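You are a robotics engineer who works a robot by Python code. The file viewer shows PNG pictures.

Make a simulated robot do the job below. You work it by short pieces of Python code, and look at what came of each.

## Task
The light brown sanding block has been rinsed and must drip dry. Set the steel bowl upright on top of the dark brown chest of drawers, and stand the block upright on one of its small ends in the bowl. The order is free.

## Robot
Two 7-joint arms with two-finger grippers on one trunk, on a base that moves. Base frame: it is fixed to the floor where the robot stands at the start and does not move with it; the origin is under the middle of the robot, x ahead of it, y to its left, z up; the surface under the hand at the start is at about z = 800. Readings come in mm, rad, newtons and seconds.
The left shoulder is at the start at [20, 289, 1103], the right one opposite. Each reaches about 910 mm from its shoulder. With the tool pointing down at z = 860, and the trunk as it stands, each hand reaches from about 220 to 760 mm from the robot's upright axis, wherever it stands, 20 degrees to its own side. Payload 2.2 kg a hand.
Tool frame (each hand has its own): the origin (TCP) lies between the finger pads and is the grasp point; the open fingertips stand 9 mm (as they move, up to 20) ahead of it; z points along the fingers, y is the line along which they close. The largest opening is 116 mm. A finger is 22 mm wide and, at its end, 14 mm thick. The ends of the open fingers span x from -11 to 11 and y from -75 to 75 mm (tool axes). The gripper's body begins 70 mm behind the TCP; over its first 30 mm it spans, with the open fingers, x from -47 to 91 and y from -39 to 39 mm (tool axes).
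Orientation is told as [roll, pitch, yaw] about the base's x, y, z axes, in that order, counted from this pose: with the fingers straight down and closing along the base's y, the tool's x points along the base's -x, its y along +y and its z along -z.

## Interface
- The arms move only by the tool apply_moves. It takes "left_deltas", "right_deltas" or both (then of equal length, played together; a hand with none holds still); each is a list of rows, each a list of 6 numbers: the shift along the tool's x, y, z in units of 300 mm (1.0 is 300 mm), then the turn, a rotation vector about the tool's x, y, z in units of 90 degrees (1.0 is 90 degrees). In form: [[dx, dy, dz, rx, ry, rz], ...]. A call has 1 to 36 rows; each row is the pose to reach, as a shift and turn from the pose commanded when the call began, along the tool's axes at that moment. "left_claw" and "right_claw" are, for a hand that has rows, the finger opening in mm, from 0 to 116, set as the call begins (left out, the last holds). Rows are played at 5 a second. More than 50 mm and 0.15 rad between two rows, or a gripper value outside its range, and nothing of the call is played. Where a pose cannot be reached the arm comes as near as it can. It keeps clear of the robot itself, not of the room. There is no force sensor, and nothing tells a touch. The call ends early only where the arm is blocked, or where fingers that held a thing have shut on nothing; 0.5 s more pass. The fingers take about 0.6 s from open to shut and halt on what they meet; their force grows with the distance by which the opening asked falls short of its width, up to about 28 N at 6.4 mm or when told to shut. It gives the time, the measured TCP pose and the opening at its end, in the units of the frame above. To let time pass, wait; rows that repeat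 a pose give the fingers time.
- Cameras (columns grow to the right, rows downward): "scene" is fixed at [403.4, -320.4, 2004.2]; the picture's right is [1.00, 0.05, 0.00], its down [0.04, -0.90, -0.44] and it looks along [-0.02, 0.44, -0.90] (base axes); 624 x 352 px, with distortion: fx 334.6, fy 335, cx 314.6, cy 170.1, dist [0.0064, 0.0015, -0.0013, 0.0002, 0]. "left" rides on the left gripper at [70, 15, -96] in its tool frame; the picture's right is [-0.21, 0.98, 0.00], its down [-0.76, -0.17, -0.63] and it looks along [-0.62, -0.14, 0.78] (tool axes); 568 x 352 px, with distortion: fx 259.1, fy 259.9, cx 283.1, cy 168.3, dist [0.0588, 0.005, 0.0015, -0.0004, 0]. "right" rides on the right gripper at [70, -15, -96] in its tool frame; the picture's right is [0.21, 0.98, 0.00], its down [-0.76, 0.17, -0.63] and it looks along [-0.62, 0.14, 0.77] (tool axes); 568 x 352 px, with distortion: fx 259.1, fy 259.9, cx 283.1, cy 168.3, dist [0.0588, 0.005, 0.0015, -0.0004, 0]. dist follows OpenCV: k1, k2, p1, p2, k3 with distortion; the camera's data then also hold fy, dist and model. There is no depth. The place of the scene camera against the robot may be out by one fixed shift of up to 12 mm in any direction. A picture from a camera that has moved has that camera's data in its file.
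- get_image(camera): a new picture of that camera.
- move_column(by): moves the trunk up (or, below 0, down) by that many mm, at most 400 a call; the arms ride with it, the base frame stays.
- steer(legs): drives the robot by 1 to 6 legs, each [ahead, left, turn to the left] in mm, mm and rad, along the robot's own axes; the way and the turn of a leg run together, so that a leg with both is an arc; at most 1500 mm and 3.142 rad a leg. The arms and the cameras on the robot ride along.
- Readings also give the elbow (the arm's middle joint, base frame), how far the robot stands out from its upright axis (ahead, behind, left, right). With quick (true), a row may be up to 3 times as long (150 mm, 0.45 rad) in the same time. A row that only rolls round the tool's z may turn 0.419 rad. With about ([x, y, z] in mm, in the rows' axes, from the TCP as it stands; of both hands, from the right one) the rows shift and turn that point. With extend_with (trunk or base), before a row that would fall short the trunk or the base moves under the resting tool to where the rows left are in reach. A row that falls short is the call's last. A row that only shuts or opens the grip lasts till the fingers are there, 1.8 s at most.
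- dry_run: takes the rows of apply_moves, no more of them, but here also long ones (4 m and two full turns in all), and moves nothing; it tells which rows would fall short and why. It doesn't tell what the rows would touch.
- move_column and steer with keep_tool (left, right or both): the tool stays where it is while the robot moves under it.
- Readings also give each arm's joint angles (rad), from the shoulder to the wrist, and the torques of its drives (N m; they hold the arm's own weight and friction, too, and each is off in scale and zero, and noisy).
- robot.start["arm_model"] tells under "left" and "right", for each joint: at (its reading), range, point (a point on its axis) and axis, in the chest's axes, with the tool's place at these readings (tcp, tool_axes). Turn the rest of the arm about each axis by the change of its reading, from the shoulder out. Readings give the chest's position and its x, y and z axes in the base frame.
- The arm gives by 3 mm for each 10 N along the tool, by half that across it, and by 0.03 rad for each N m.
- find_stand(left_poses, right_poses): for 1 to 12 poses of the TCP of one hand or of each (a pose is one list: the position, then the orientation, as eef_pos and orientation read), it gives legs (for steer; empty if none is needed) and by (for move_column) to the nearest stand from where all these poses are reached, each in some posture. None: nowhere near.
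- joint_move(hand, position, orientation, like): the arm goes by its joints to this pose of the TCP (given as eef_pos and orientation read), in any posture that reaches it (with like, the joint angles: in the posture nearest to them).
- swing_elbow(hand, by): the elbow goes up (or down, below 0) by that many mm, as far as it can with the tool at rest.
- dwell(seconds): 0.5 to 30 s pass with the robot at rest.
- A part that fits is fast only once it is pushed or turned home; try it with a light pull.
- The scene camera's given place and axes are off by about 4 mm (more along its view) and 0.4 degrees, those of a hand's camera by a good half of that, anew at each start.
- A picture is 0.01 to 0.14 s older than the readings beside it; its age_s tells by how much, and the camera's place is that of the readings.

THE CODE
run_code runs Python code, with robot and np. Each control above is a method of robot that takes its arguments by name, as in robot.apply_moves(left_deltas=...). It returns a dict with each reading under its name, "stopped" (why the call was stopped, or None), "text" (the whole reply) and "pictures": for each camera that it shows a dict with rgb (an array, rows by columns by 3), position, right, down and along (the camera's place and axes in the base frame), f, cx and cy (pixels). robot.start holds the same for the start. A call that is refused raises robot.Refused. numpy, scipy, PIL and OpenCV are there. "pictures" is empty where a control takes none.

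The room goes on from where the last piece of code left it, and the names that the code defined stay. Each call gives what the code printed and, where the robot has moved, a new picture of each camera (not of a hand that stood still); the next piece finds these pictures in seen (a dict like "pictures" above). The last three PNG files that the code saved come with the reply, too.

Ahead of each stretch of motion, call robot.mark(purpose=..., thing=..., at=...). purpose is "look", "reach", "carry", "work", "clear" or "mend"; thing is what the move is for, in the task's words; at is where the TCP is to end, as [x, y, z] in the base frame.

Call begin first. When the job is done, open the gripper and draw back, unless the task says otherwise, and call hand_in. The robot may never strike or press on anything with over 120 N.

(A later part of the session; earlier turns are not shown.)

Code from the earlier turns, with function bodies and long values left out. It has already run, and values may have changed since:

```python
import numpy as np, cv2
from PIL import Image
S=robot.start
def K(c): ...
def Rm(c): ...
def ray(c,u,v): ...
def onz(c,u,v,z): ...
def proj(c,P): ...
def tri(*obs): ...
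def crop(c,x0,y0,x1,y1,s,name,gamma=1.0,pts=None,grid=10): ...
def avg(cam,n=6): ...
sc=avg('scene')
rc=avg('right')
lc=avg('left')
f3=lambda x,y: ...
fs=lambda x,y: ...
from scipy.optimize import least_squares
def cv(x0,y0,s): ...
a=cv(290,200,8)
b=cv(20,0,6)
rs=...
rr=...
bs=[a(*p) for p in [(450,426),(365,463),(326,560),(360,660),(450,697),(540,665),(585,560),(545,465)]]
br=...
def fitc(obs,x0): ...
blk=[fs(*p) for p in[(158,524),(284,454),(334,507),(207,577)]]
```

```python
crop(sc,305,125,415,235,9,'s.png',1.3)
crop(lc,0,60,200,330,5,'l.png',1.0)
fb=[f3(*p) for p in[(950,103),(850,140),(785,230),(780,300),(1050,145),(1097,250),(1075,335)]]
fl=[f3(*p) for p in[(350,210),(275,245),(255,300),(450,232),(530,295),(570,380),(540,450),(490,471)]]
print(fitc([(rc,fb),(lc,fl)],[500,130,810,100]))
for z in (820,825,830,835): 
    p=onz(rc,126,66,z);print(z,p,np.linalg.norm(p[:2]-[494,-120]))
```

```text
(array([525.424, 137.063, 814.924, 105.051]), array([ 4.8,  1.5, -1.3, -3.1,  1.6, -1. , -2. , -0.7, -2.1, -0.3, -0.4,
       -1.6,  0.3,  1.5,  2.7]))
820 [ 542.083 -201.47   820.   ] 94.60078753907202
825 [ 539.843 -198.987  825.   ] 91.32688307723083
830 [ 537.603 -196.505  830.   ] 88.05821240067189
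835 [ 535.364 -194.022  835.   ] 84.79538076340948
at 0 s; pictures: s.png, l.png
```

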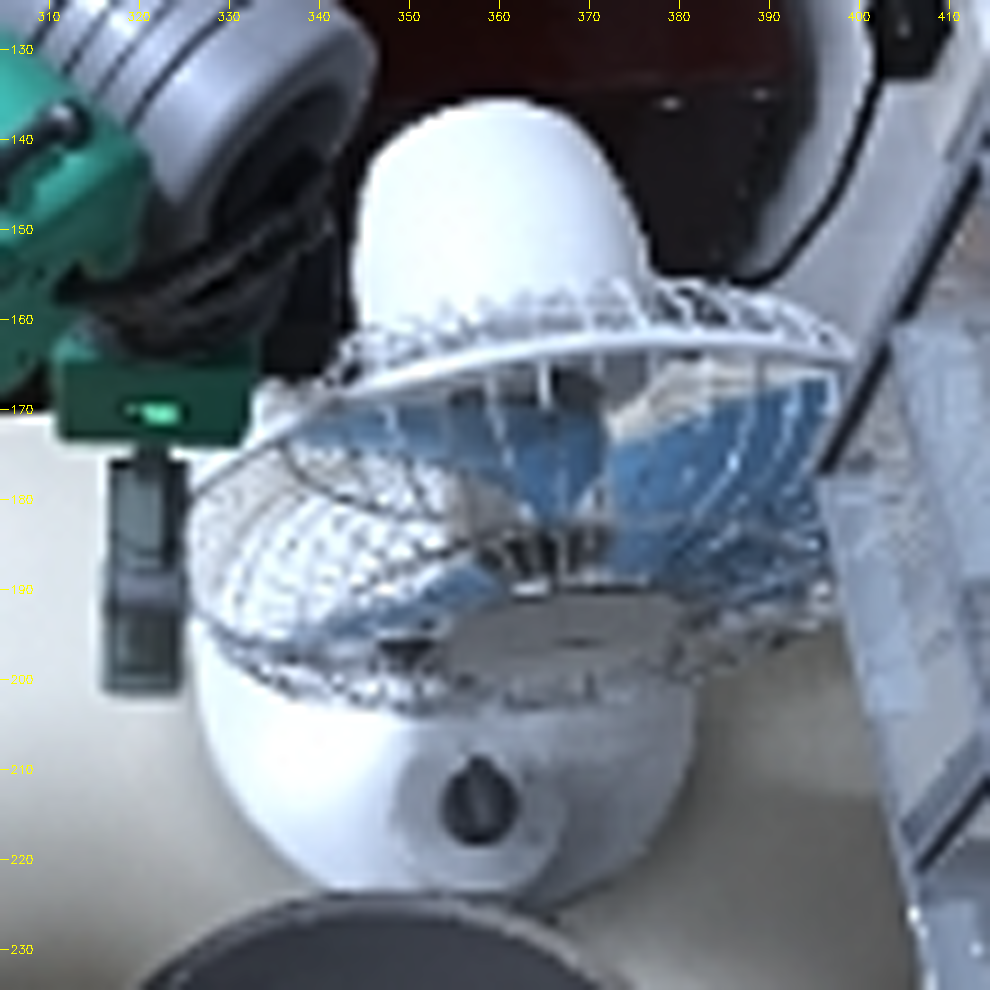

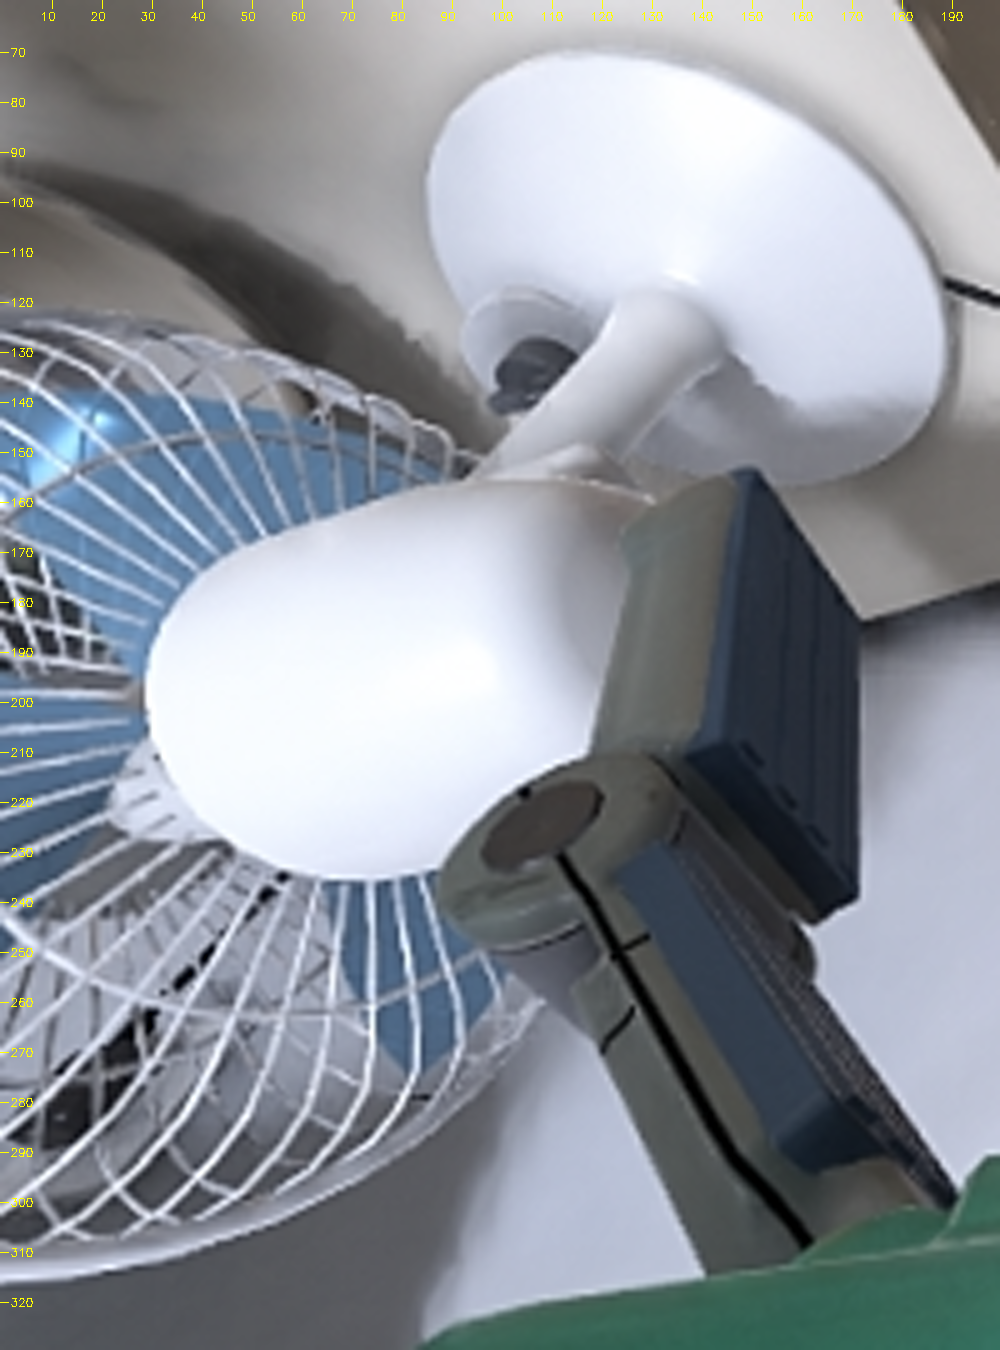

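```python
from scipy.spatial.transform import Rotation as Ro, Slerp
sc2=dict(sc);sc2['position']=sc['position']+[-9,-2,0]
a=cv(305,125,9);b=cv(0,60,5)
obs=[(sc2,[a(*p) for p in[(195,497),(290,425),(400,380),(550,348),(700,336),(840,355)]]),(lc,[b(*p) for p in[(20,1262),(200,1230),(400,1125),(530,1010),(100,325),(250,355)]]),(rc,[f3(*p) for p in[(930,195),(945,300),(950,500),(935,700),(912,860)]])]
def ring(p):
    t=np.linspace(0,2*np.pi,1500);R=Ro.from_euler('xz',[p[4],p[5]]).as_matrix()
    return p[:3]+p[3]*(np.outer(np.cos(t),R[:,0])+np.outer(np.sin(t),R[:,2]))
def f(p):
    Q=ring(p);o=[]
    for c,L in obs:
        U=proj(c,Q)
        o+=[np.min(np.linalg.norm(U-q,axis=1)) for q in L]
    return np.array(o)
r=least_squares(f,[530,100,1050,120,0,.15],x_scale=[1,1,1,1,.01,.01]);print(r.x,r.fun);Q=ring(r.x);print(Q.min(0),Q.max(0));fanp=r.x
AM=S['arm_model']
R0=np.diag([-1.,1,-1])
def rpy2R(o): return Ro.from_euler('xyz',o).as_matrix()@R0
def R2rpy(R): return Ro.from_matrix(R@R0.T).as_euler('xyz')
def fk(h,q,cp,cA):
    m=AM[h];R=np.eye(3);t=np.zeros(3);pts=[]
    for i in range(7):
        p=np.array(m['point'][i]);ax=np.array(m['axis'][i]);pts.append(R@p+t)
        Ri=Ro.from_rotvec(ax/np.linalg.norm(ax)*(q[i]-m['at'][i])).as_matrix()
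        t=t+R@(p-Ri@p);R=R@Ri
    C=np.array(cA).T
    return C@(R@np.array(m['tcp'])+t)+cp, C@R@np.array(m['tool_axes']).T, np.array(pts)@C.T+cp
for h in('left','right'): print(fk(h,S[h+'_joint angles'],np.array(S['chest position']),S['chest axes']))
print('trunk front', [onz(sc2,695/3,500/3,z) for z in (1000,1100,1200)], 'head',[onz(sc2,690/3,420/3,z) for z in (1350,1400,1450)])
print('base',onz(sc2,880/3,930/3,50),onz(sc2,895/3,720/3,50),onz(sc2,582/3,915/3,50),onz(sc2,810/3,760/3,300))
print('basket',[ (onz(sc2,540/3,290/3,z),onz(sc2,708/3,270/3,z)) for z in (0,300)],onz(sc2,690/3,400/3,0),'leg',onz(sc2,797/3,308/3,0))
```

```text
[ 529.202   99.095 1068.871  130.064    0.003    0.147] [0.574 0.092 0.074 0.126 0.127 0.173 0.426 0.423 0.798 0.94  1.331 0.261
 1.319 0.57  0.846 0.191 0.568]
[400.546  80.007 938.808] [ 657.859  118.184 1198.935]
(array([ 382.545,  490.98 , 1245.368]), array([[-1.   ,  0.001,  0.001],
       [ 0.001,  1.   ,  0.002],
       [-0.001,  0.002, -1.   ]]), array([[  19.705,  215.004, 1103.14 ],
       [  19.705,  287.904, 1103.165],
       [  38.68 ,  284.299, 1210.611],
       [ 107.844,  294.274, 1457.646],
       [ 199.123,  356.211, 1477.066],
       [ 382.369,  490.613, 1452.973],
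       [ 382.351,  490.698, 1397.972]]))
(array([ 394.307,   49.598, 1208.181]), array([[-1.   , -0.   ,  0.003],
       [-0.   ,  1.   ,  0.003],
       [-0.003,  0.003, -1.   ]]), array([[  19.702, -216.299, 1103.175],
       [  19.701, -289.199, 1103.15 ],
       [  56.859, -268.065, 1203.628],
       [ 162.634, -196.67 , 1426.364],
       [ 240.288, -117.964, 1443.906],
       [ 393.757,   48.98 , 1415.785],
       [ 393.911,   49.132, 1360.784]]))
trunk front [array([  93.927,  165.426, 1000.   ]), array([ 123.848,  116.848, 1100.   ]), array([ 153.77 ,   68.269, 1200.   ])] head [array([ 184.541,   62.437, 1350.   ]), array([ 200.58 ,   33.024, 1400.   ]), array([ 216.62 ,    3.611, 1450.   ])]
base [ 274.619 -216.639   50.   ] [276.249 164.941  50.   ] [-265.675 -215.806   50.   ] [152.837  28.261 300.   ]
basket [(array([-677.551, 1211.025,    0.   ]), array([-270.979, 1292.641,    0.   ])), (array([-517.095,  981.493,  300.   ]), array([-171.381, 1050.892,  300.   ]))] [-256.944  910.652    0.   ] leg [ -35.314 1186.32     0.   ]
at 0 s; pictures: none, as the robot has not moved
```

```python
Rt=rpy2R(S['right_orientation']);pt=np.array(S['right_eef_pos'])
def ontoolx(c,u,v,x,Rt=Rt,pt=pt):
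    o=Rt.T@(c['position']-pt);d=Rt.T@ray(c,u,v);return o+d*(x-o[0])/d[0]
for n,p,x in[('pin',(222,498),13),('base',(520,915),13),('padtip',(402,290),11),('padtop',(380,525),11),('padtopfar',(408,605),-11),('pin2',(1390,683),13),('padtip2',(1258,458),11),('padtop2',(1275,650),11),('padtop2far',(1195,730),-11),('padtip2far',(1190,550),-11)]:
    print(n,ontoolx(rc,*f3(*p),x))
b=cv(0,60,5)
for p in[(5,177),(80,203),(150,243),(200,283),(248,335)]:
    u,v=b(*p);print([ (z,round(np.linalg.norm(onz(lc,u,v,z)[:2]-[494,-120]))) for z in range(800,900,15)])
```

```text
pin [ 13.    -62.141 -36.247]
base [ 13.    -24.294 -71.221]
padtip [ 11.    -67.103  12.555]
padtop [ 11.    -49.6   -34.819]
padtopfar [-11.    -53.263 -26.179]
pin2 [ 13.     62.39  -36.864]
padtip2 [11.    68.986 12.019]
padtop2 [ 11.     51.49  -32.567]
padtop2far [-11.     54.167 -28.558]
padtip2far [-11.     68.572  12.552]
[(800, 65), (815, 71), (830, 81), (845, 94), (860, 108), (875, 122), (890, 138)]
[(800, 55), (815, 67), (830, 81), (845, 96), (860, 111), (875, 127), (890, 144)]
[(800, 46), (815, 62), (830, 78), (845, 95), (860, 111), (875, 128), (890, 145)]
[(800, 41), (815, 58), (830, 75), (845, 92), (860, 109), (875, 126), (890, 143)]
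[(800, 43), (815, 57), (830, 72), (845, 88), (860, 105), (875, 122), (890, 138)]
at 0 s; pictures: none, as the robot has not moved
```

```python
from scipy.interpolate import CubicSpline, PchipInterpolator
st=S
def pose(h,s=None):
    s=s or st; return np.array(s[h+'_eef_pos'],float),rpy2R(s[h+'_orientation'])
def bez(ctrl,t):
    from math import comb
    n=len(ctrl)-1;return sum(comb(n,i)*(t**i*(1-t)**(n-i))[:,None]*np.array(c,float) for i,c in enumerate(ctrl))
def sample(Pd,Rd,v=35,w=0.11,n=None):
    dp=np.linalg.norm(np.diff(Pd,axis=0),axis=1);dr=(Rd[:-1].inv()*Rd[1:]).magnitude()
    s=np.r_[0,np.cumsum(np.maximum(dp/v,dr/w)+1e-9)]
    if n is None: n=min(36,max(3,int(np.ceil(s[-1]+2))))
    k=np.arange(n)+.5;sp=np.minimum(1,np.minimum(k,n-k)/2.0);u=np.cumsum(sp)/sp.sum()*s[-1]
    u=np.clip(u,0,s[-1])
    return np.array([np.interp(u,s,Pd[:,i]) for i in range(3)]).T,Slerp(s,Rd)(u)
def path(p0,Ra,ctrl,Rb,rs=(0,1),**k):
    t=np.linspace(0,1,300);Pd=bez([p0]+list(ctrl),t)
    x=np.clip((t-rs[0])/(rs[1]-rs[0]),0,1)
    Rd=Slerp([0,1],Ro.from_matrix([Ra,Rb]))(x)
    return sample(Pd,Rd,**k)
def rows(p0,Ra,P,Rs):
    return [[float(x) for x in np.r_[Ra.T@(p-p0)/300,Ro.from_matrix(Ra.T@R).as_rotvec()/(np.pi/2)]] for p,R in zip(P,Rs.as_matrix())]
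def rimR(az,tilt):
    az,tilt=np.radians([az,tilt]);e=np.array([np.cos(az),np.sin(az),0]);Z=np.array([0,0,1.])
    z=-(np.cos(tilt)*Z+np.sin(tilt)*e);y=-e*np.cos(tilt)+Z*np.sin(tilt);return np.array([np.cross(y,z),y,z]).T,e
def tiltR(head,tilt,camup=False):
    R=Ro.from_euler('z',head,degrees=True).as_matrix()@Ro.from_euler('y',-tilt,degrees=True).as_matrix()@R0
    return R@np.diag([-1.,-1,1]) if camup else R
Rg,e=rimR(-120,16)
bc=np.array([493,-120,925.]);rimp=bc+126*e
pre=rimp-65*Rg[:,2]
p0,Ra=pose('right')
P,Rs=path(p0,Ra,[[370,-110,1195],pre-110*Rg[:,2],pre],Rg,rs=(0.1,.9))
print(P);rw=rows(p0,Ra,P,Rs)
print(robot.dry_run(right_deltas=rw)['text'])
Rp,e2=rimR(-125,16)
pl=lambda p,R:[float(x) for x in np.r_[p,R2rpy(R)]]
print(robot.find_stand(left_poses=[pl([315,615,863],tiltR(37.5,45)),pl([500,570,935],tiltR(-60,45,True))],right_poses=[pl(np.array([505,560,945])+122*e2,Rp)])['text'])
```

```text
[[ 397.169   43.474 1205.156]
 [ 393.539   18.189 1202.254]
 [ 390.158  -15.374 1196.186]
 [ 388.314  -48.526 1187.681]
 [ 387.88   -81.016 1176.772]
 [ 388.744 -112.577 1163.436]
 [ 390.815 -142.886 1147.571]
 [ 394.012 -171.497 1128.982]
 [ 398.262 -197.734 1107.362]
 [ 403.463 -220.483 1082.299]
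 [ 409.406 -237.848 1053.427]
 [ 415.587 -246.875 1021.075]
 [ 419.808 -246.318  995.793]
 [ 421.042 -244.635  987.482]]
every row is in reach
legs: [[0.0, 225.0, 0.0], [0.0, 0.0, 0.262]]
by: 100.0
at 0 s; pictures: scene
```

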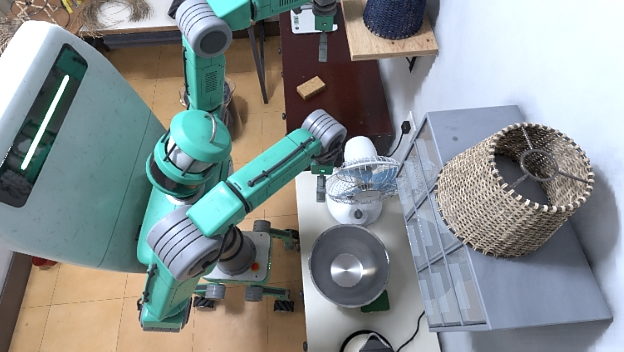

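```python
robot.mark(purpose="reach",thing="steel bowl",at=[float(x) for x in rimp+22*Rg[:,2]])
st=robot.apply_moves(right_deltas=rw,right_claw=55)
print(st['text'])
rc1=avg('right',4)
t=np.linspace(0,2*np.pi,90)
circ=lambda c,r,R=np.eye(3):np.array(c)+r*(np.outer(np.cos(t),R[:,0])+np.outer(np.sin(t),R[:,1]))
crop(rc1,0,0,568,352,3,'r.png',0.8,grid=20,pts=np.r_[proj(rc1,circ(bc,130)),proj(rc1,circ([493,-120,803],57))])
```

```text
t: 3.9
left_eef_pos: [387.3, 493.4, 1241.1]
left_orientation: [0.0, 0.004, 0.0]
left_gripper_width: 114.3
left_joint angles: [2.965, -0.03, -0.632, 1.553, 0.129, -1.463, -0.635]
left_joint torques: [11.24, -4.37, -1.24, -8.03, -0.07, 0.06, -0.07]
left_elbow: [106.8, 298.0, 1456.7]
right_eef_pos: [417.3, -244.0, 990.3]
right_orientation: [0.281, -0.003, -0.521]
right_gripper_width: 53.0
right_joint angles: [2.704, 0.625, 0.424, 2.194, -0.838, -0.695, 1.3]
right_joint torques: [14.33, -5.94, 6.25, -4.66, 0.26, 0.08, 0.05]
right_elbow: [174.2, -490.1, 1368.1]
right joints allow a turn about the tool's z of: [3.316, -4.538]
trunk travel left (down, up): [-247.0, 243.0]
robot x, y, heading: [-2.5, -1.8, -0.004]
stands out: [455.0, 274.0, 568.0, 570.0]
chest position: [2.1, -0.5, 1102.6]
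chest axes: [[1.0, 0.0, -0.0028], [0.0, 1.0, 0.0001], [0.0028, -0.0001, 1.0]]
at 4 s; pictures: scene, right, r.png
```

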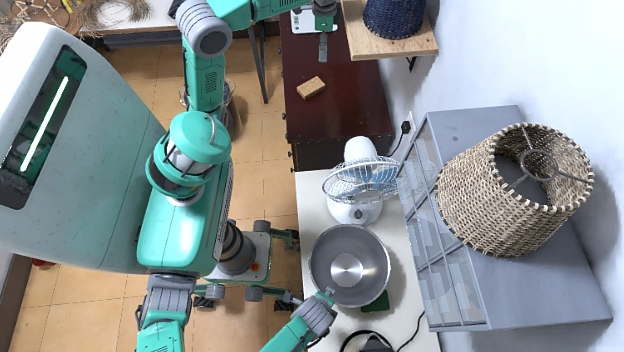

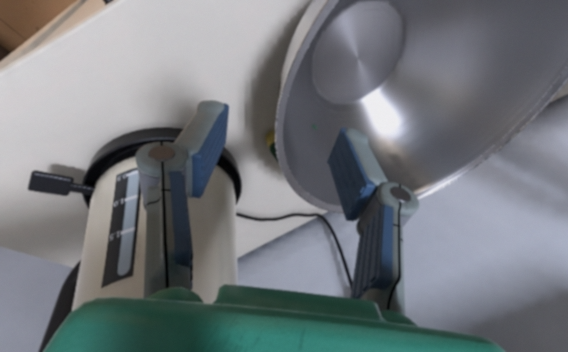

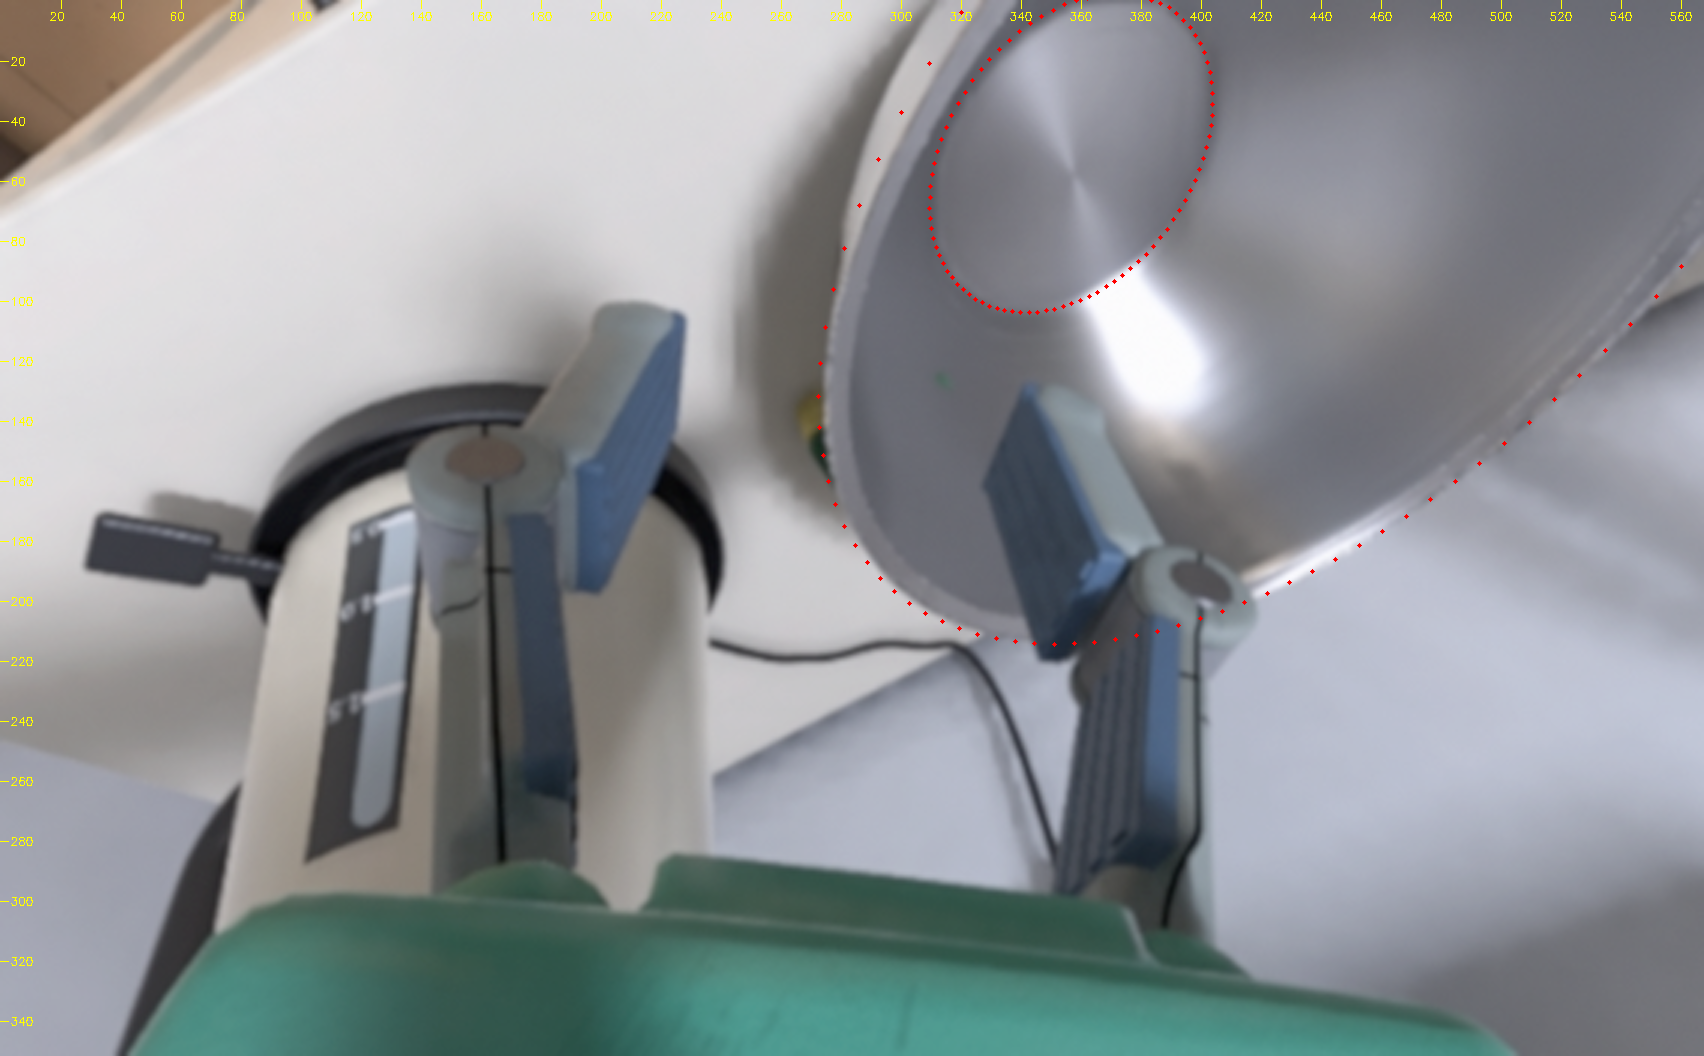

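```python
r1=[f3(*p) for p in[(975,5),(930,70),(885,150),(850,240),(830,340),(824,420),(835,500),(870,565),(925,612),(1000,638),(1280,585),(1380,527),(1480,455),(1580,368),(1690,250)]]
b1=[f3(*p) for p in[(1020,30),(960,100),(928,200),(950,280),(1020,314),(1100,293),(1180,210),(1215,100),(1190,25),(1120,0)]]
print(fitc([(rc,rr),(rc1,r1)],[498,-120,920,130]))
print(fitc([(rc,br),(rc1,b1)],[498,-120,800,57]))
print(tri((rc,*f3(529,137)),(rc1,*f3(1074,180))),tri((rc,126,66),(rc1,*f3(941,381))))
for z in(918,922,926,930):
    r=least_squares(lambda p:[np.linalg.norm(onz(rc1,u,v,z)[:2]-p[:2])-p[2] for u,v in r1],[498,-120,130]);print(z,r.x,r.cost)
for p in[(922,5),(890,60),(862,130),(848,200)]:
    u,v=f3(*p);print([ (z,round(np.linalg.norm(onz(rc1,u,v,z)[:2]-[493,-119]))) for z in range(800,930,15)])
crop(rc1,255,0,420,220,5,'r.png',1.0)
sc1=avg('scene');crop(sc1,285,65,335,110,20,'s.png',0.8,grid=5)
```

```text
(array([ 493.116, -121.384,  924.863,  129.262]), array([ 1.3,  1.6,  2.6,  3.4,  1.8,  1. ,  0.3, -0.8, -0.5,  0.1,  1.2,
        1.3, -0.6,  0.8,  1.1,  0.8,  1.2, -1.4, -1. , -0.7, -1.1, -2.2,
       -1.9, -0.9, -0.8, -0.7, -0.8, -0.3, -2.2, -2.2, -0.9,  0.6]))
(array([ 493.659, -119.955,  802.876,   57.129]), array([ 0.9, -0.5, -1.6, -0.5,  0.3, -0.8, -0.4, -0.6, -0.4,  0.1,  0.6,
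        0.2,  0.6,  0.9,  0.3,  0.8, -0.2,  1. ,  0.7, -1.4]))
(array([ 492.515, -119.808,  805.746]), [array([-0.3,  0.7]), array([ 0. , -1.3])]) (array([ 535.662, -194.411,  834.04 ]), [array([ 0. , -0.1]), array([-0. ,  0.1])])
918 [ 500.197 -115.626  134.037] 4.519321890188
922 [ 496.06  -118.879  130.646] 4.2935330746130616
926 [ 491.924 -122.132  127.255] 4.073530007035181
930 [ 487.787 -125.385  123.864] 3.859312687454074
[(800, 86), (815, 92), (830, 98), (845, 104), (860, 110), (875, 117), (890, 123), (905, 129), (920, 135)]
[(800, 86), (815, 92), (830, 98), (845, 104), (860, 110), (875, 117), (890, 123), (905, 129), (920, 135)]
[(800, 86), (815, 92), (830, 98), (845, 104), (860, 110), (875, 116), (890, 122), (905, 128), (920, 134)]
[(800, 89), (815, 93), (830, 98), (845, 103), (860, 108), (875, 114), (890, 119), (905, 125), (920, 131)]
at 4 s; pictures: r.png, s.png
```

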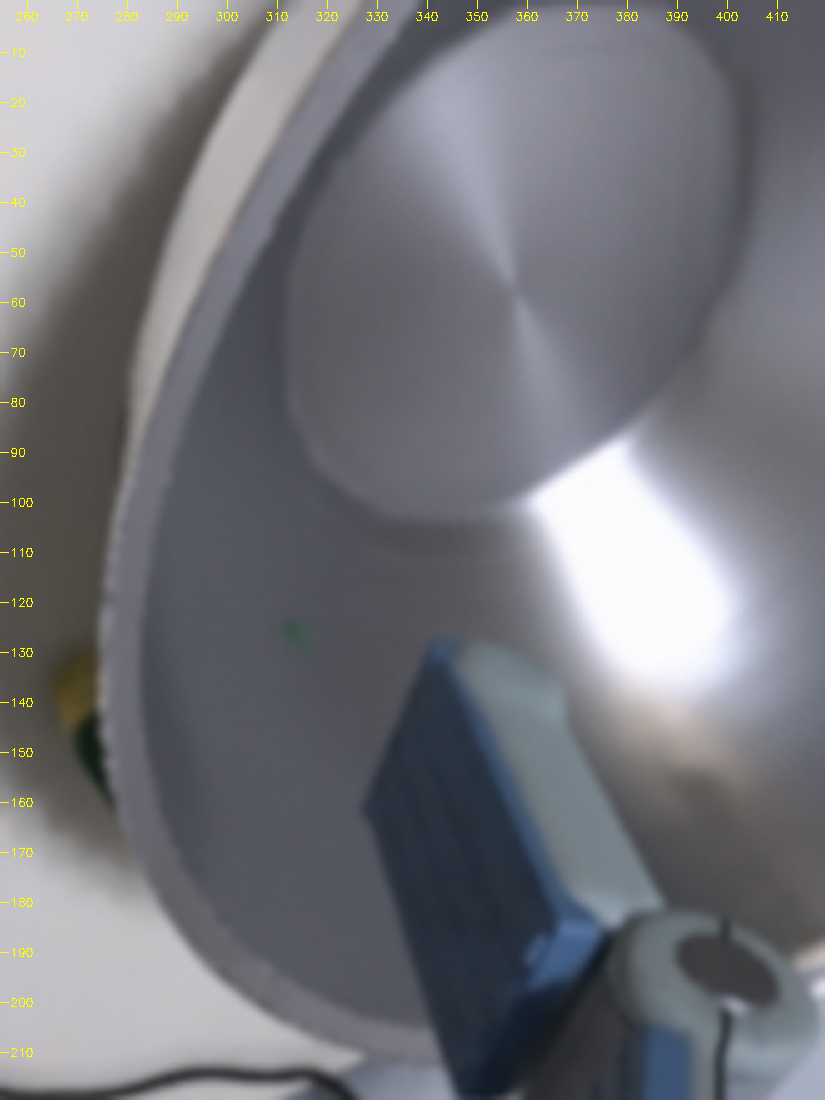

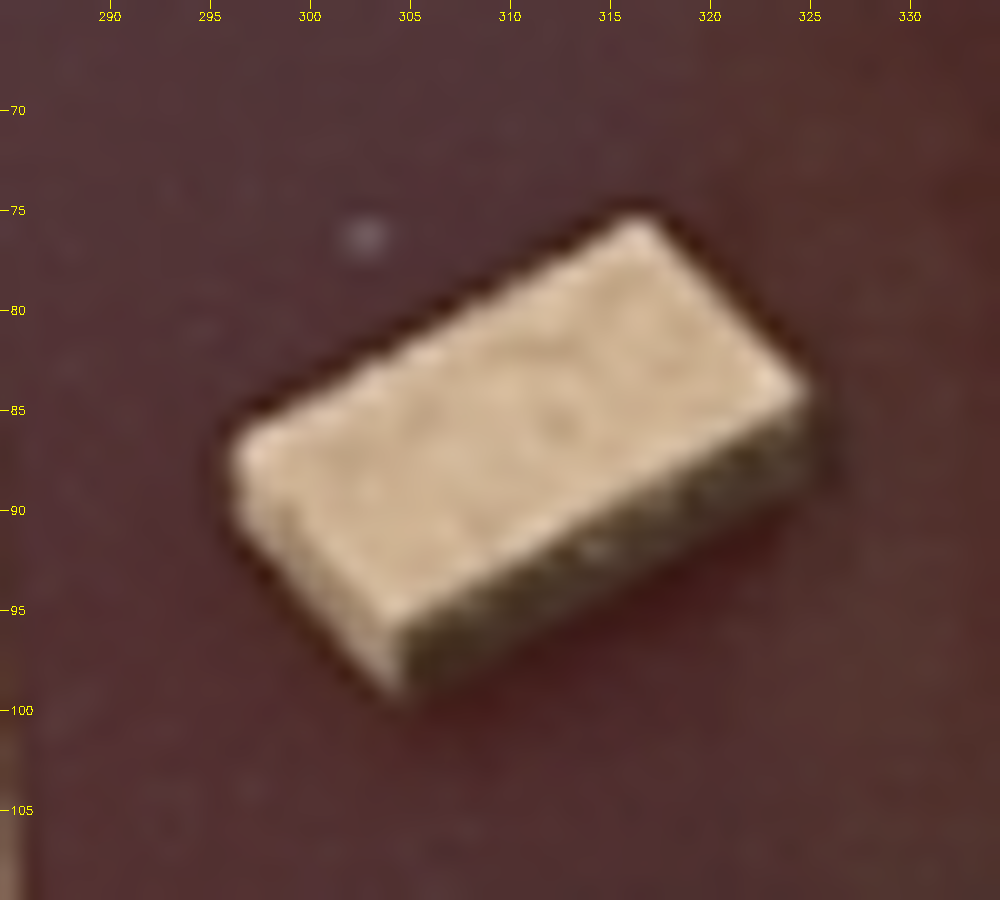

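```python
pt,Rt=pose('right')
for n,p,x in[('pin',(485,459),13),('padtip',(685,316),11),('padtipfar',(678,425),-11),('padtop',(604,470),11),('padtopfar',(603,590),-11),('pin2',(1202,583),13),('padtip2',(1028,384),11),('padtop2',(1100,555),11),('padtop2far',(1040,658),-11),('padtip2far',(983,485),-11)]:
    print(n,ontoolx(rc1,*f3(*p),x,Rt,pt))
print(Rt.T@(rc1['position']-pt), Rt.T@Rm(rc1))
print(fk('right',st['right_joint angles'],np.array(st['chest position']),st['chest axes'])[0])
```

```text
pin [ 13.    -42.397 -25.478]
padtip [ 11.    -28.415  19.358]
padtipfar [-11.    -28.22   21.429]
padtop [ 11.    -31.025 -21.519]
padtopfar [-11.    -31.177 -19.546]
pin2 [ 13.     40.954 -26.203]
padtip2 [11.    28.231 19.404]
padtop2 [ 11.     30.041 -21.747]
padtop2far [-11.     30.87  -20.161]
padtip2far [-11.     27.852  19.737]
[ 69.549 -14.86  -93.809] [[ 0.214 -0.756 -0.618]
 [ 0.977  0.166  0.136]
 [-0.    -0.633  0.774]]
[ 414.015 -247.505  991.368]
at 4 s; pictures: none, as the robot has not moved
```

```python
def campose(h,c):
    R=rpy2R(st[h+'_orientation']);return c['position']-R@np.array([70,15 if h=='left' else -15,-96.]),R
p0,_=campose('right',rc1);Ra=Rg
Rg2,e=rimR(-120,12)
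bc=np.array([494,-120.5,924.]);g=bc+122.5*e+[0,0,-19]
P,Rs=path(p0,Ra,[g-45*Rg2[:,2],g],Rg2,v=22)
robot.mark(purpose="reach",thing="steel bowl",at=[float(x) for x in g])
st=robot.apply_moves(right_deltas=rows(p0,Ra,P,Rs));print(st['stopped'],st['right_eef_pos'],g)
st=robot.apply_moves(right_deltas=[[0]*6],right_claw=0)
print(st['text']);stg=st
rc2=avg('right',4);sc_g=avg('scene',4)
crop(rc2,0,0,568,352,3,'r.png',0.8,grid=20,pts=np.r_[proj(rc2,circ(bc,129)),proj(rc2,circ([494,-120.5,803],57))])
```

```text
None [434.4, -227.5, 903.6] [ 432.75  -226.588  905.   ]
t: 6.5
left_eef_pos: [387.5, 493.8, 1240.8]
left_orientation: [-0.002, 0.004, 0.0]
left_gripper_width: 114.3
left_joint angles: [2.967, -0.03, -0.632, 1.555, 0.129, -1.463, -0.635]
left_joint torques: [11.16, -4.77, -1.21, -7.96, -0.05, 0.01, -0.09]
left_elbow: [106.8, 296.4, 1457.3]
right_eef_pos: [434.6, -227.8, 903.6]
right_orientation: [0.213, 0.003, -0.528]
right_gripper_width: 12.0
right_joint angles: [2.489, 0.449, 0.387, 2.145, -0.92, -0.51, 1.386]
right_joint torques: [15.99, -3.78, 5.31, -2.56, 0.15, -0.19, -0.08]
right_elbow: [245.5, -435.0, 1348.5]
right joints allow a turn about the tool's z of: [3.316, -4.712]
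trunk travel left (down, up): [-247.0, 243.0]
robot x, y, heading: [-2.5, -1.8, -0.004]
stands out: [475.0, 274.0, 569.0, 511.0]
chest position: [2.6, -0.1, 1102.7]
chest axes: [[1.0, 0.0, -0.0033], [0.0, 1.0, -0.0003], [0.0033, 0.0003, 1.0]]
at 7 s; pictures: scene, right, r.png
```

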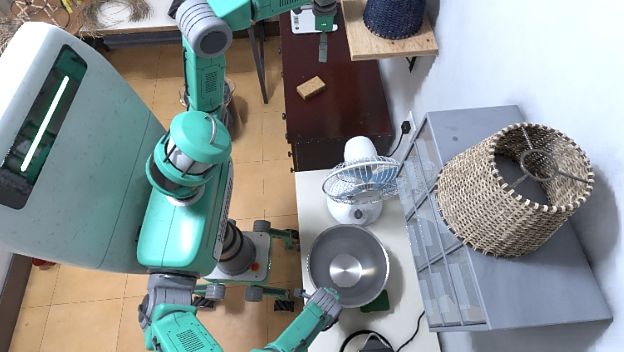

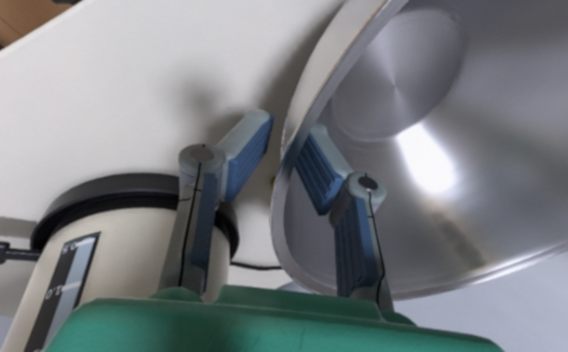

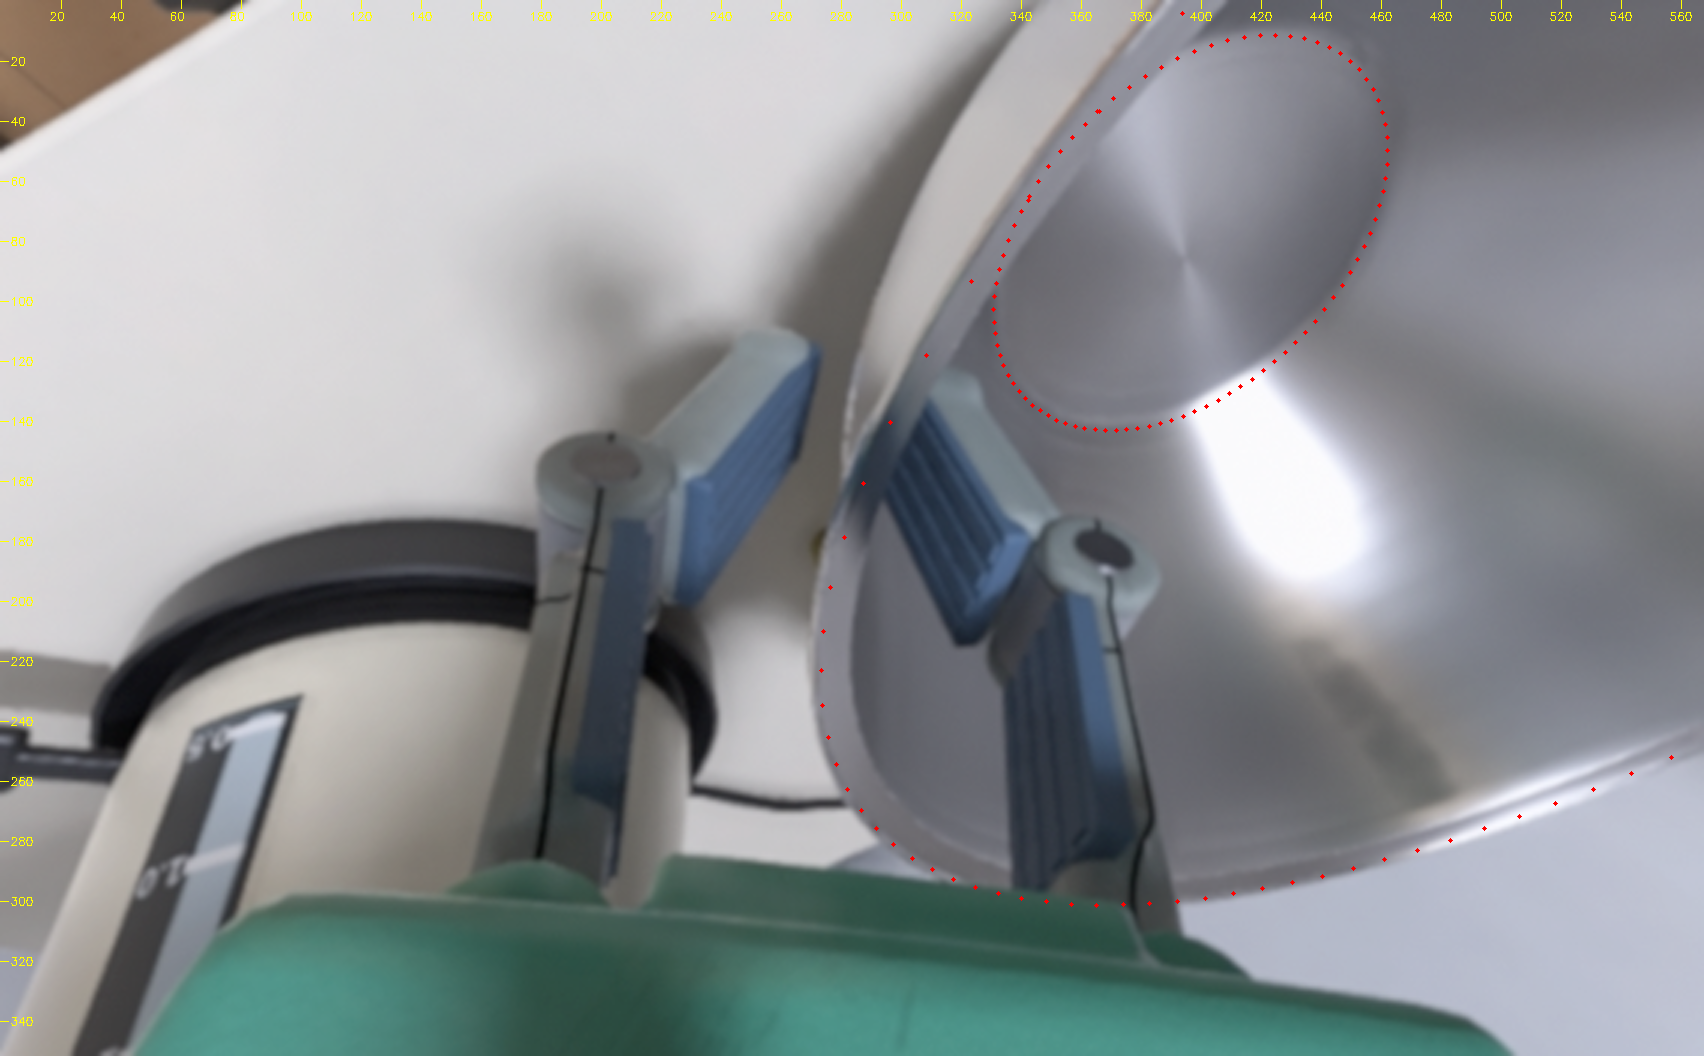

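```python
import time;time.sleep(1)
r=robot.get_image(camera='right');print(r['text'],r['pictures']['right']['age_s'])
crop(r['pictures']['right'],0,0,568,352,2,'r.png',0.8,grid=20)
```

```text
taken 0.054
at 7 s; pictures: r.png
```

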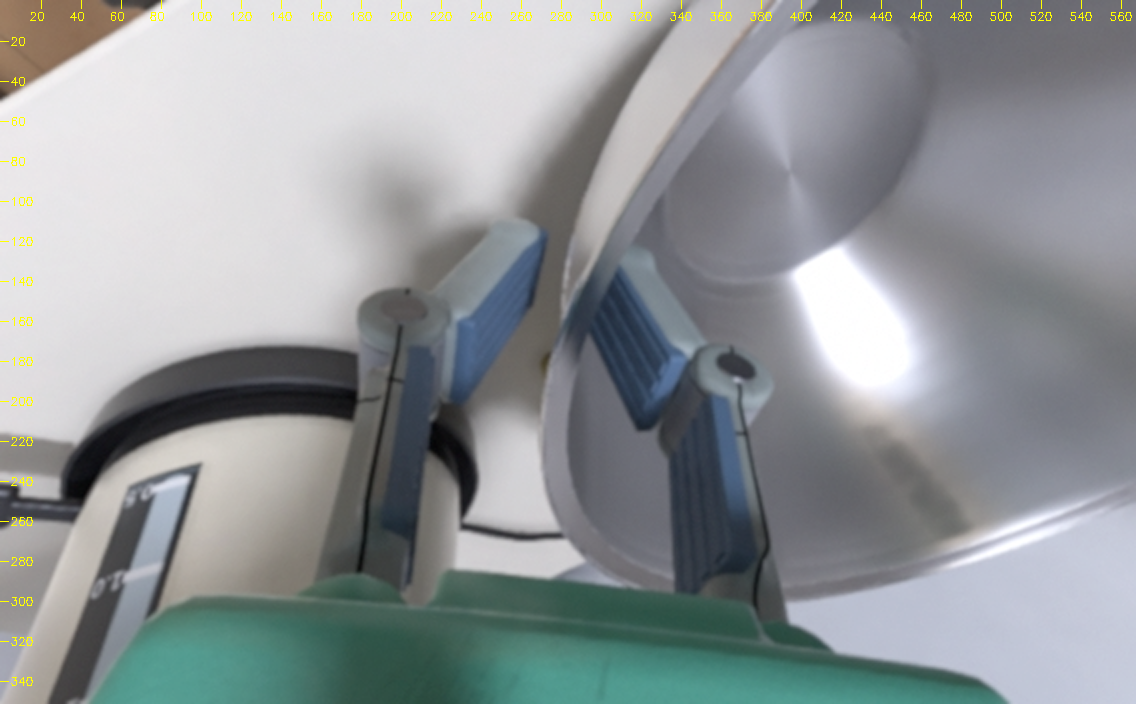

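```python
pt,Rt=campose('right',rc2)
for n,p,x in[('pin',(606,462),13),('padtip',(821,348),11),('padtipfar',(800,460),-11),('padtop',(712,484),11),('padtopfar',(695,603),-11),('pin2',(1103,549),13),('padtop2',(1008,535),11),('padtop2far',(955,643),-11)]:
    print(n,ontoolx(rc2,*f3(*p),x,Rt,pt))
r2=[f3(*p) for p in[(1140,10),(1050,125),(970,250),(900,380),(845,490),(812,620),(815,720),(850,810),(930,875),(1200,903),(1400,865),(1550,815),(1690,760)]]
for z in(920,922,924,926):
    r=least_squares(lambda p:[np.linalg.norm(onz(rc2,u,v,z)[:2]-p[:2])-p[2] for u,v in r2],[498,-120,130]);print(z,r.x,r.cost, Rt.T@(np.r_[r.x[:2],z]+r.x[2]*e-pt))
for p in[(1015,10),(950,120),(900,230),(865,330),(845,430)]:
    u,v=f3(*p);print([ (z,round(np.linalg.norm(onz(rc2,u,v,z)[:2]-[492,-121]))) for z in range(810,930,12)])
crop(sc_g,285,255,365,335,12,'s.png',0.8)
```

```text
pin [ 13.    -30.731 -23.935]
padtip [11.    -6.649 17.029]
padtipfar [-11.     -6.11   16.365]
padtop [ 11.    -18.795 -22.125]
padtopfar [-11.    -18.895 -21.027]
pin2 [ 13.     29.79  -24.187]
padtop2 [ 11.     18.507 -22.153]
padtop2far [-11.     18.499 -21.211]
920 [ 502.696 -109.32   143.106] 3.39304802591075 [ -0.112  -2.325 -16.842]
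922 [ 498.781 -112.361  139.285] 3.2142631402402393 [  1.76   -2.663 -18.955]
924 [ 494.867 -115.402  135.464] 3.0403168171051402 [  3.632  -3.002 -21.069]
926 [ 490.952 -118.443  131.643] 2.871209056504838 [  5.504  -3.34  -23.183]
[(810, 91), (822, 96), (834, 101), (846, 106), (858, 111), (870, 116), (882, 121), (894, 126), (906, 131), (918, 137)]
[(810, 88), (822, 93), (834, 98), (846, 104), (858, 109), (870, 114), (882, 120), (894, 125), (906, 130), (918, 136)]
[(810, 89), (822, 93), (834, 98), (846, 103), (858, 108), (870, 113), (882, 118), (894, 123), (906, 129), (918, 134)]
[(810, 95), (822, 98), (834, 101), (846, 104), (858, 108), (870, 113), (882, 117), (894, 122), (906, 127), (918, 132)]
[(810, 108), (822, 107), (834, 108), (846, 109), (858, 111), (870, 113), (882, 116), (894, 120), (906, 125), (918, 130)]
at 7 s; pictures: s.png
```

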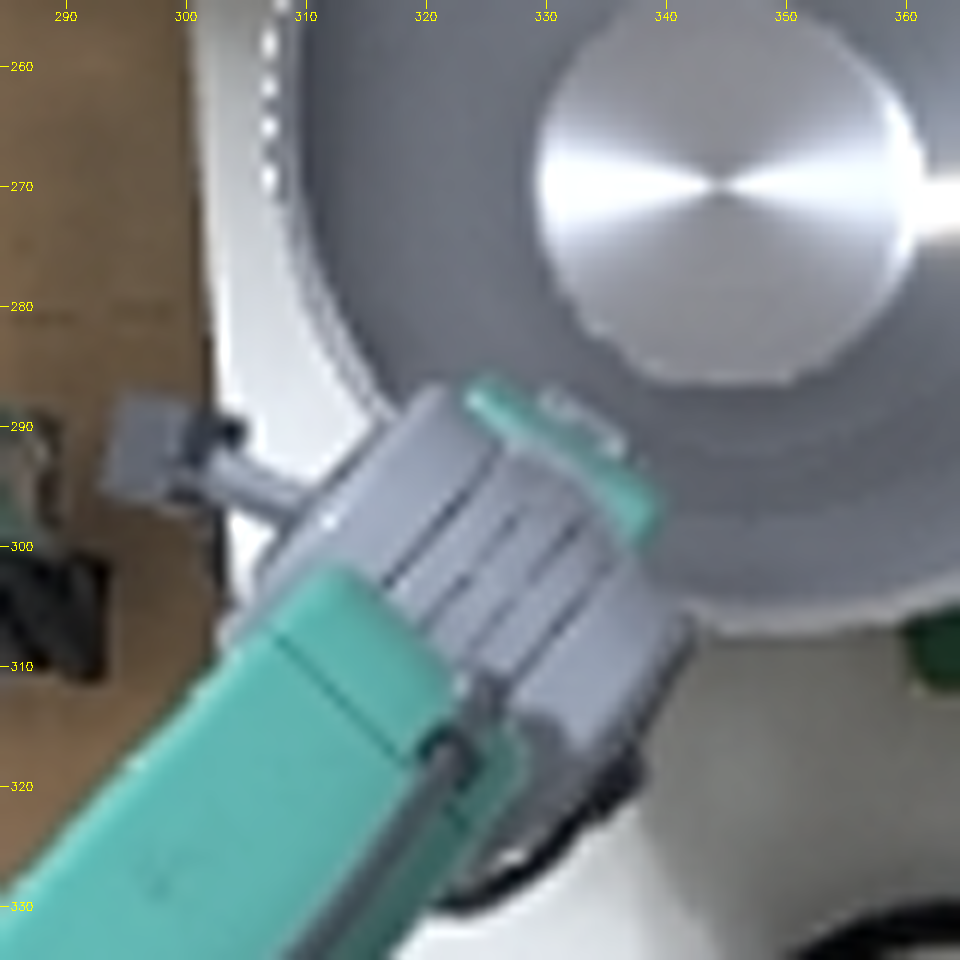

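```python
st=robot.dwell(seconds=0.5);print(st['text'])
```

```text
t: 7.0
left_eef_pos: [387.5, 493.8, 1240.8]
left_orientation: [-0.002, 0.004, 0.0]
left_gripper_width: 114.3
left_joint angles: [2.967, -0.03, -0.632, 1.555, 0.129, -1.463, -0.635]
left_joint torques: [11.35, -4.8, -1.31, -7.86, -0.04, 0.0, -0.08]
left_elbow: [106.8, 296.4, 1457.3]
right_eef_pos: [434.4, -227.8, 903.5]
right_orientation: [0.215, 0.005, -0.526]
right_gripper_width: 11.4
right_joint angles: [2.489, 0.449, 0.387, 2.145, -0.92, -0.508, 1.386]
right_joint torques: [16.7, -4.35, 4.9, -2.41, 0.07, -0.27, -0.03]
right_elbow: [245.5, -435.0, 1348.5]
trunk travel left (down, up): [-247.0, 243.0]
robot x, y, heading: [-2.5, -1.8, -0.004]
stands out: [475.0, 274.0, 569.0, 511.0]
chest position: [2.6, -0.1, 1102.7]
chest axes: [[1.0, 0.0, -0.0032], [0.0, 1.0, -0.0003], [0.0032, 0.0003, 1.0]]
at 7 s; pictures: scene
```

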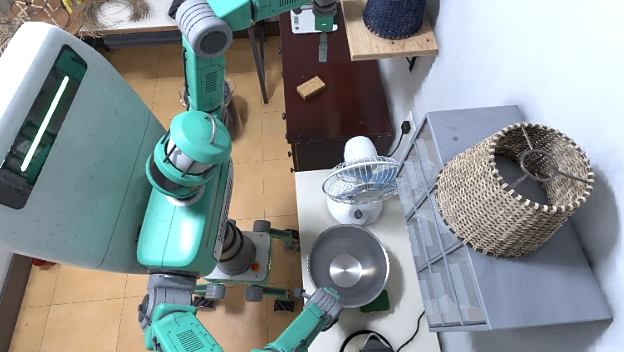

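```python
rc2=avg('right',3)
p0,Ra=g.copy(),Rg2
g1=g+[-15,0,55]
P,Rs=path(p0,Ra,[g+[0,0,30],g1],Rg2,v=13)
robot.mark(purpose="carry",thing="steel bowl",at=[float(x) for x in g1])
st=robot.apply_moves(right_deltas=rows(p0,Ra,P,Rs));print(st['text'])
rc3=avg('right',4);sc3=avg('scene',4)
crop(rc3,0,0,568,352,3,'r.png',0.8,grid=20,pts=np.r_[proj(rc2,circ(bc,129)),proj(rc2,circ([494,-120.5,803],57))])
crop(sc3,280,200,410,330,8,'s.png',0.8)
```

```text
t: 8.9
left_eef_pos: [387.8, 493.8, 1240.8]
left_orientation: [-0.002, 0.004, 0.0]
left_gripper_width: 114.3
left_joint angles: [2.967, -0.03, -0.632, 1.553, 0.129, -1.463, -0.635]
left_joint torques: [11.42, -4.71, -1.42, -7.85, -0.02, 0.02, -0.07]
left_elbow: [106.8, 296.4, 1457.3]
right_eef_pos: [420.0, -227.1, 961.3]
right_orientation: [0.207, 0.004, -0.52]
right_gripper_width: 8.2
right_joint angles: [2.623, 0.508, 0.44, 2.176, -0.84, -0.656, 1.356]
right_joint torques: [16.91, -4.43, 6.41, -5.02, 0.2, 0.51, 0.03]
right_elbow: [204.1, -452.9, 1371.4]
right joints allow a turn about the tool's z of: [3.142, -4.712]
trunk travel left (down, up): [-247.0, 243.0]
robot x, y, heading: [-2.5, -1.8, -0.004]
stands out: [460.0, 274.0, 569.0, 531.0]
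chest position: [3.6, 0.8, 1102.3]
chest axes: [[1.0, 0.0, -0.0034], [0.0, 1.0, -0.0003], [0.0034, 0.0003, 1.0]]
at 9 s; pictures: scene, right, r.png, s.png
```

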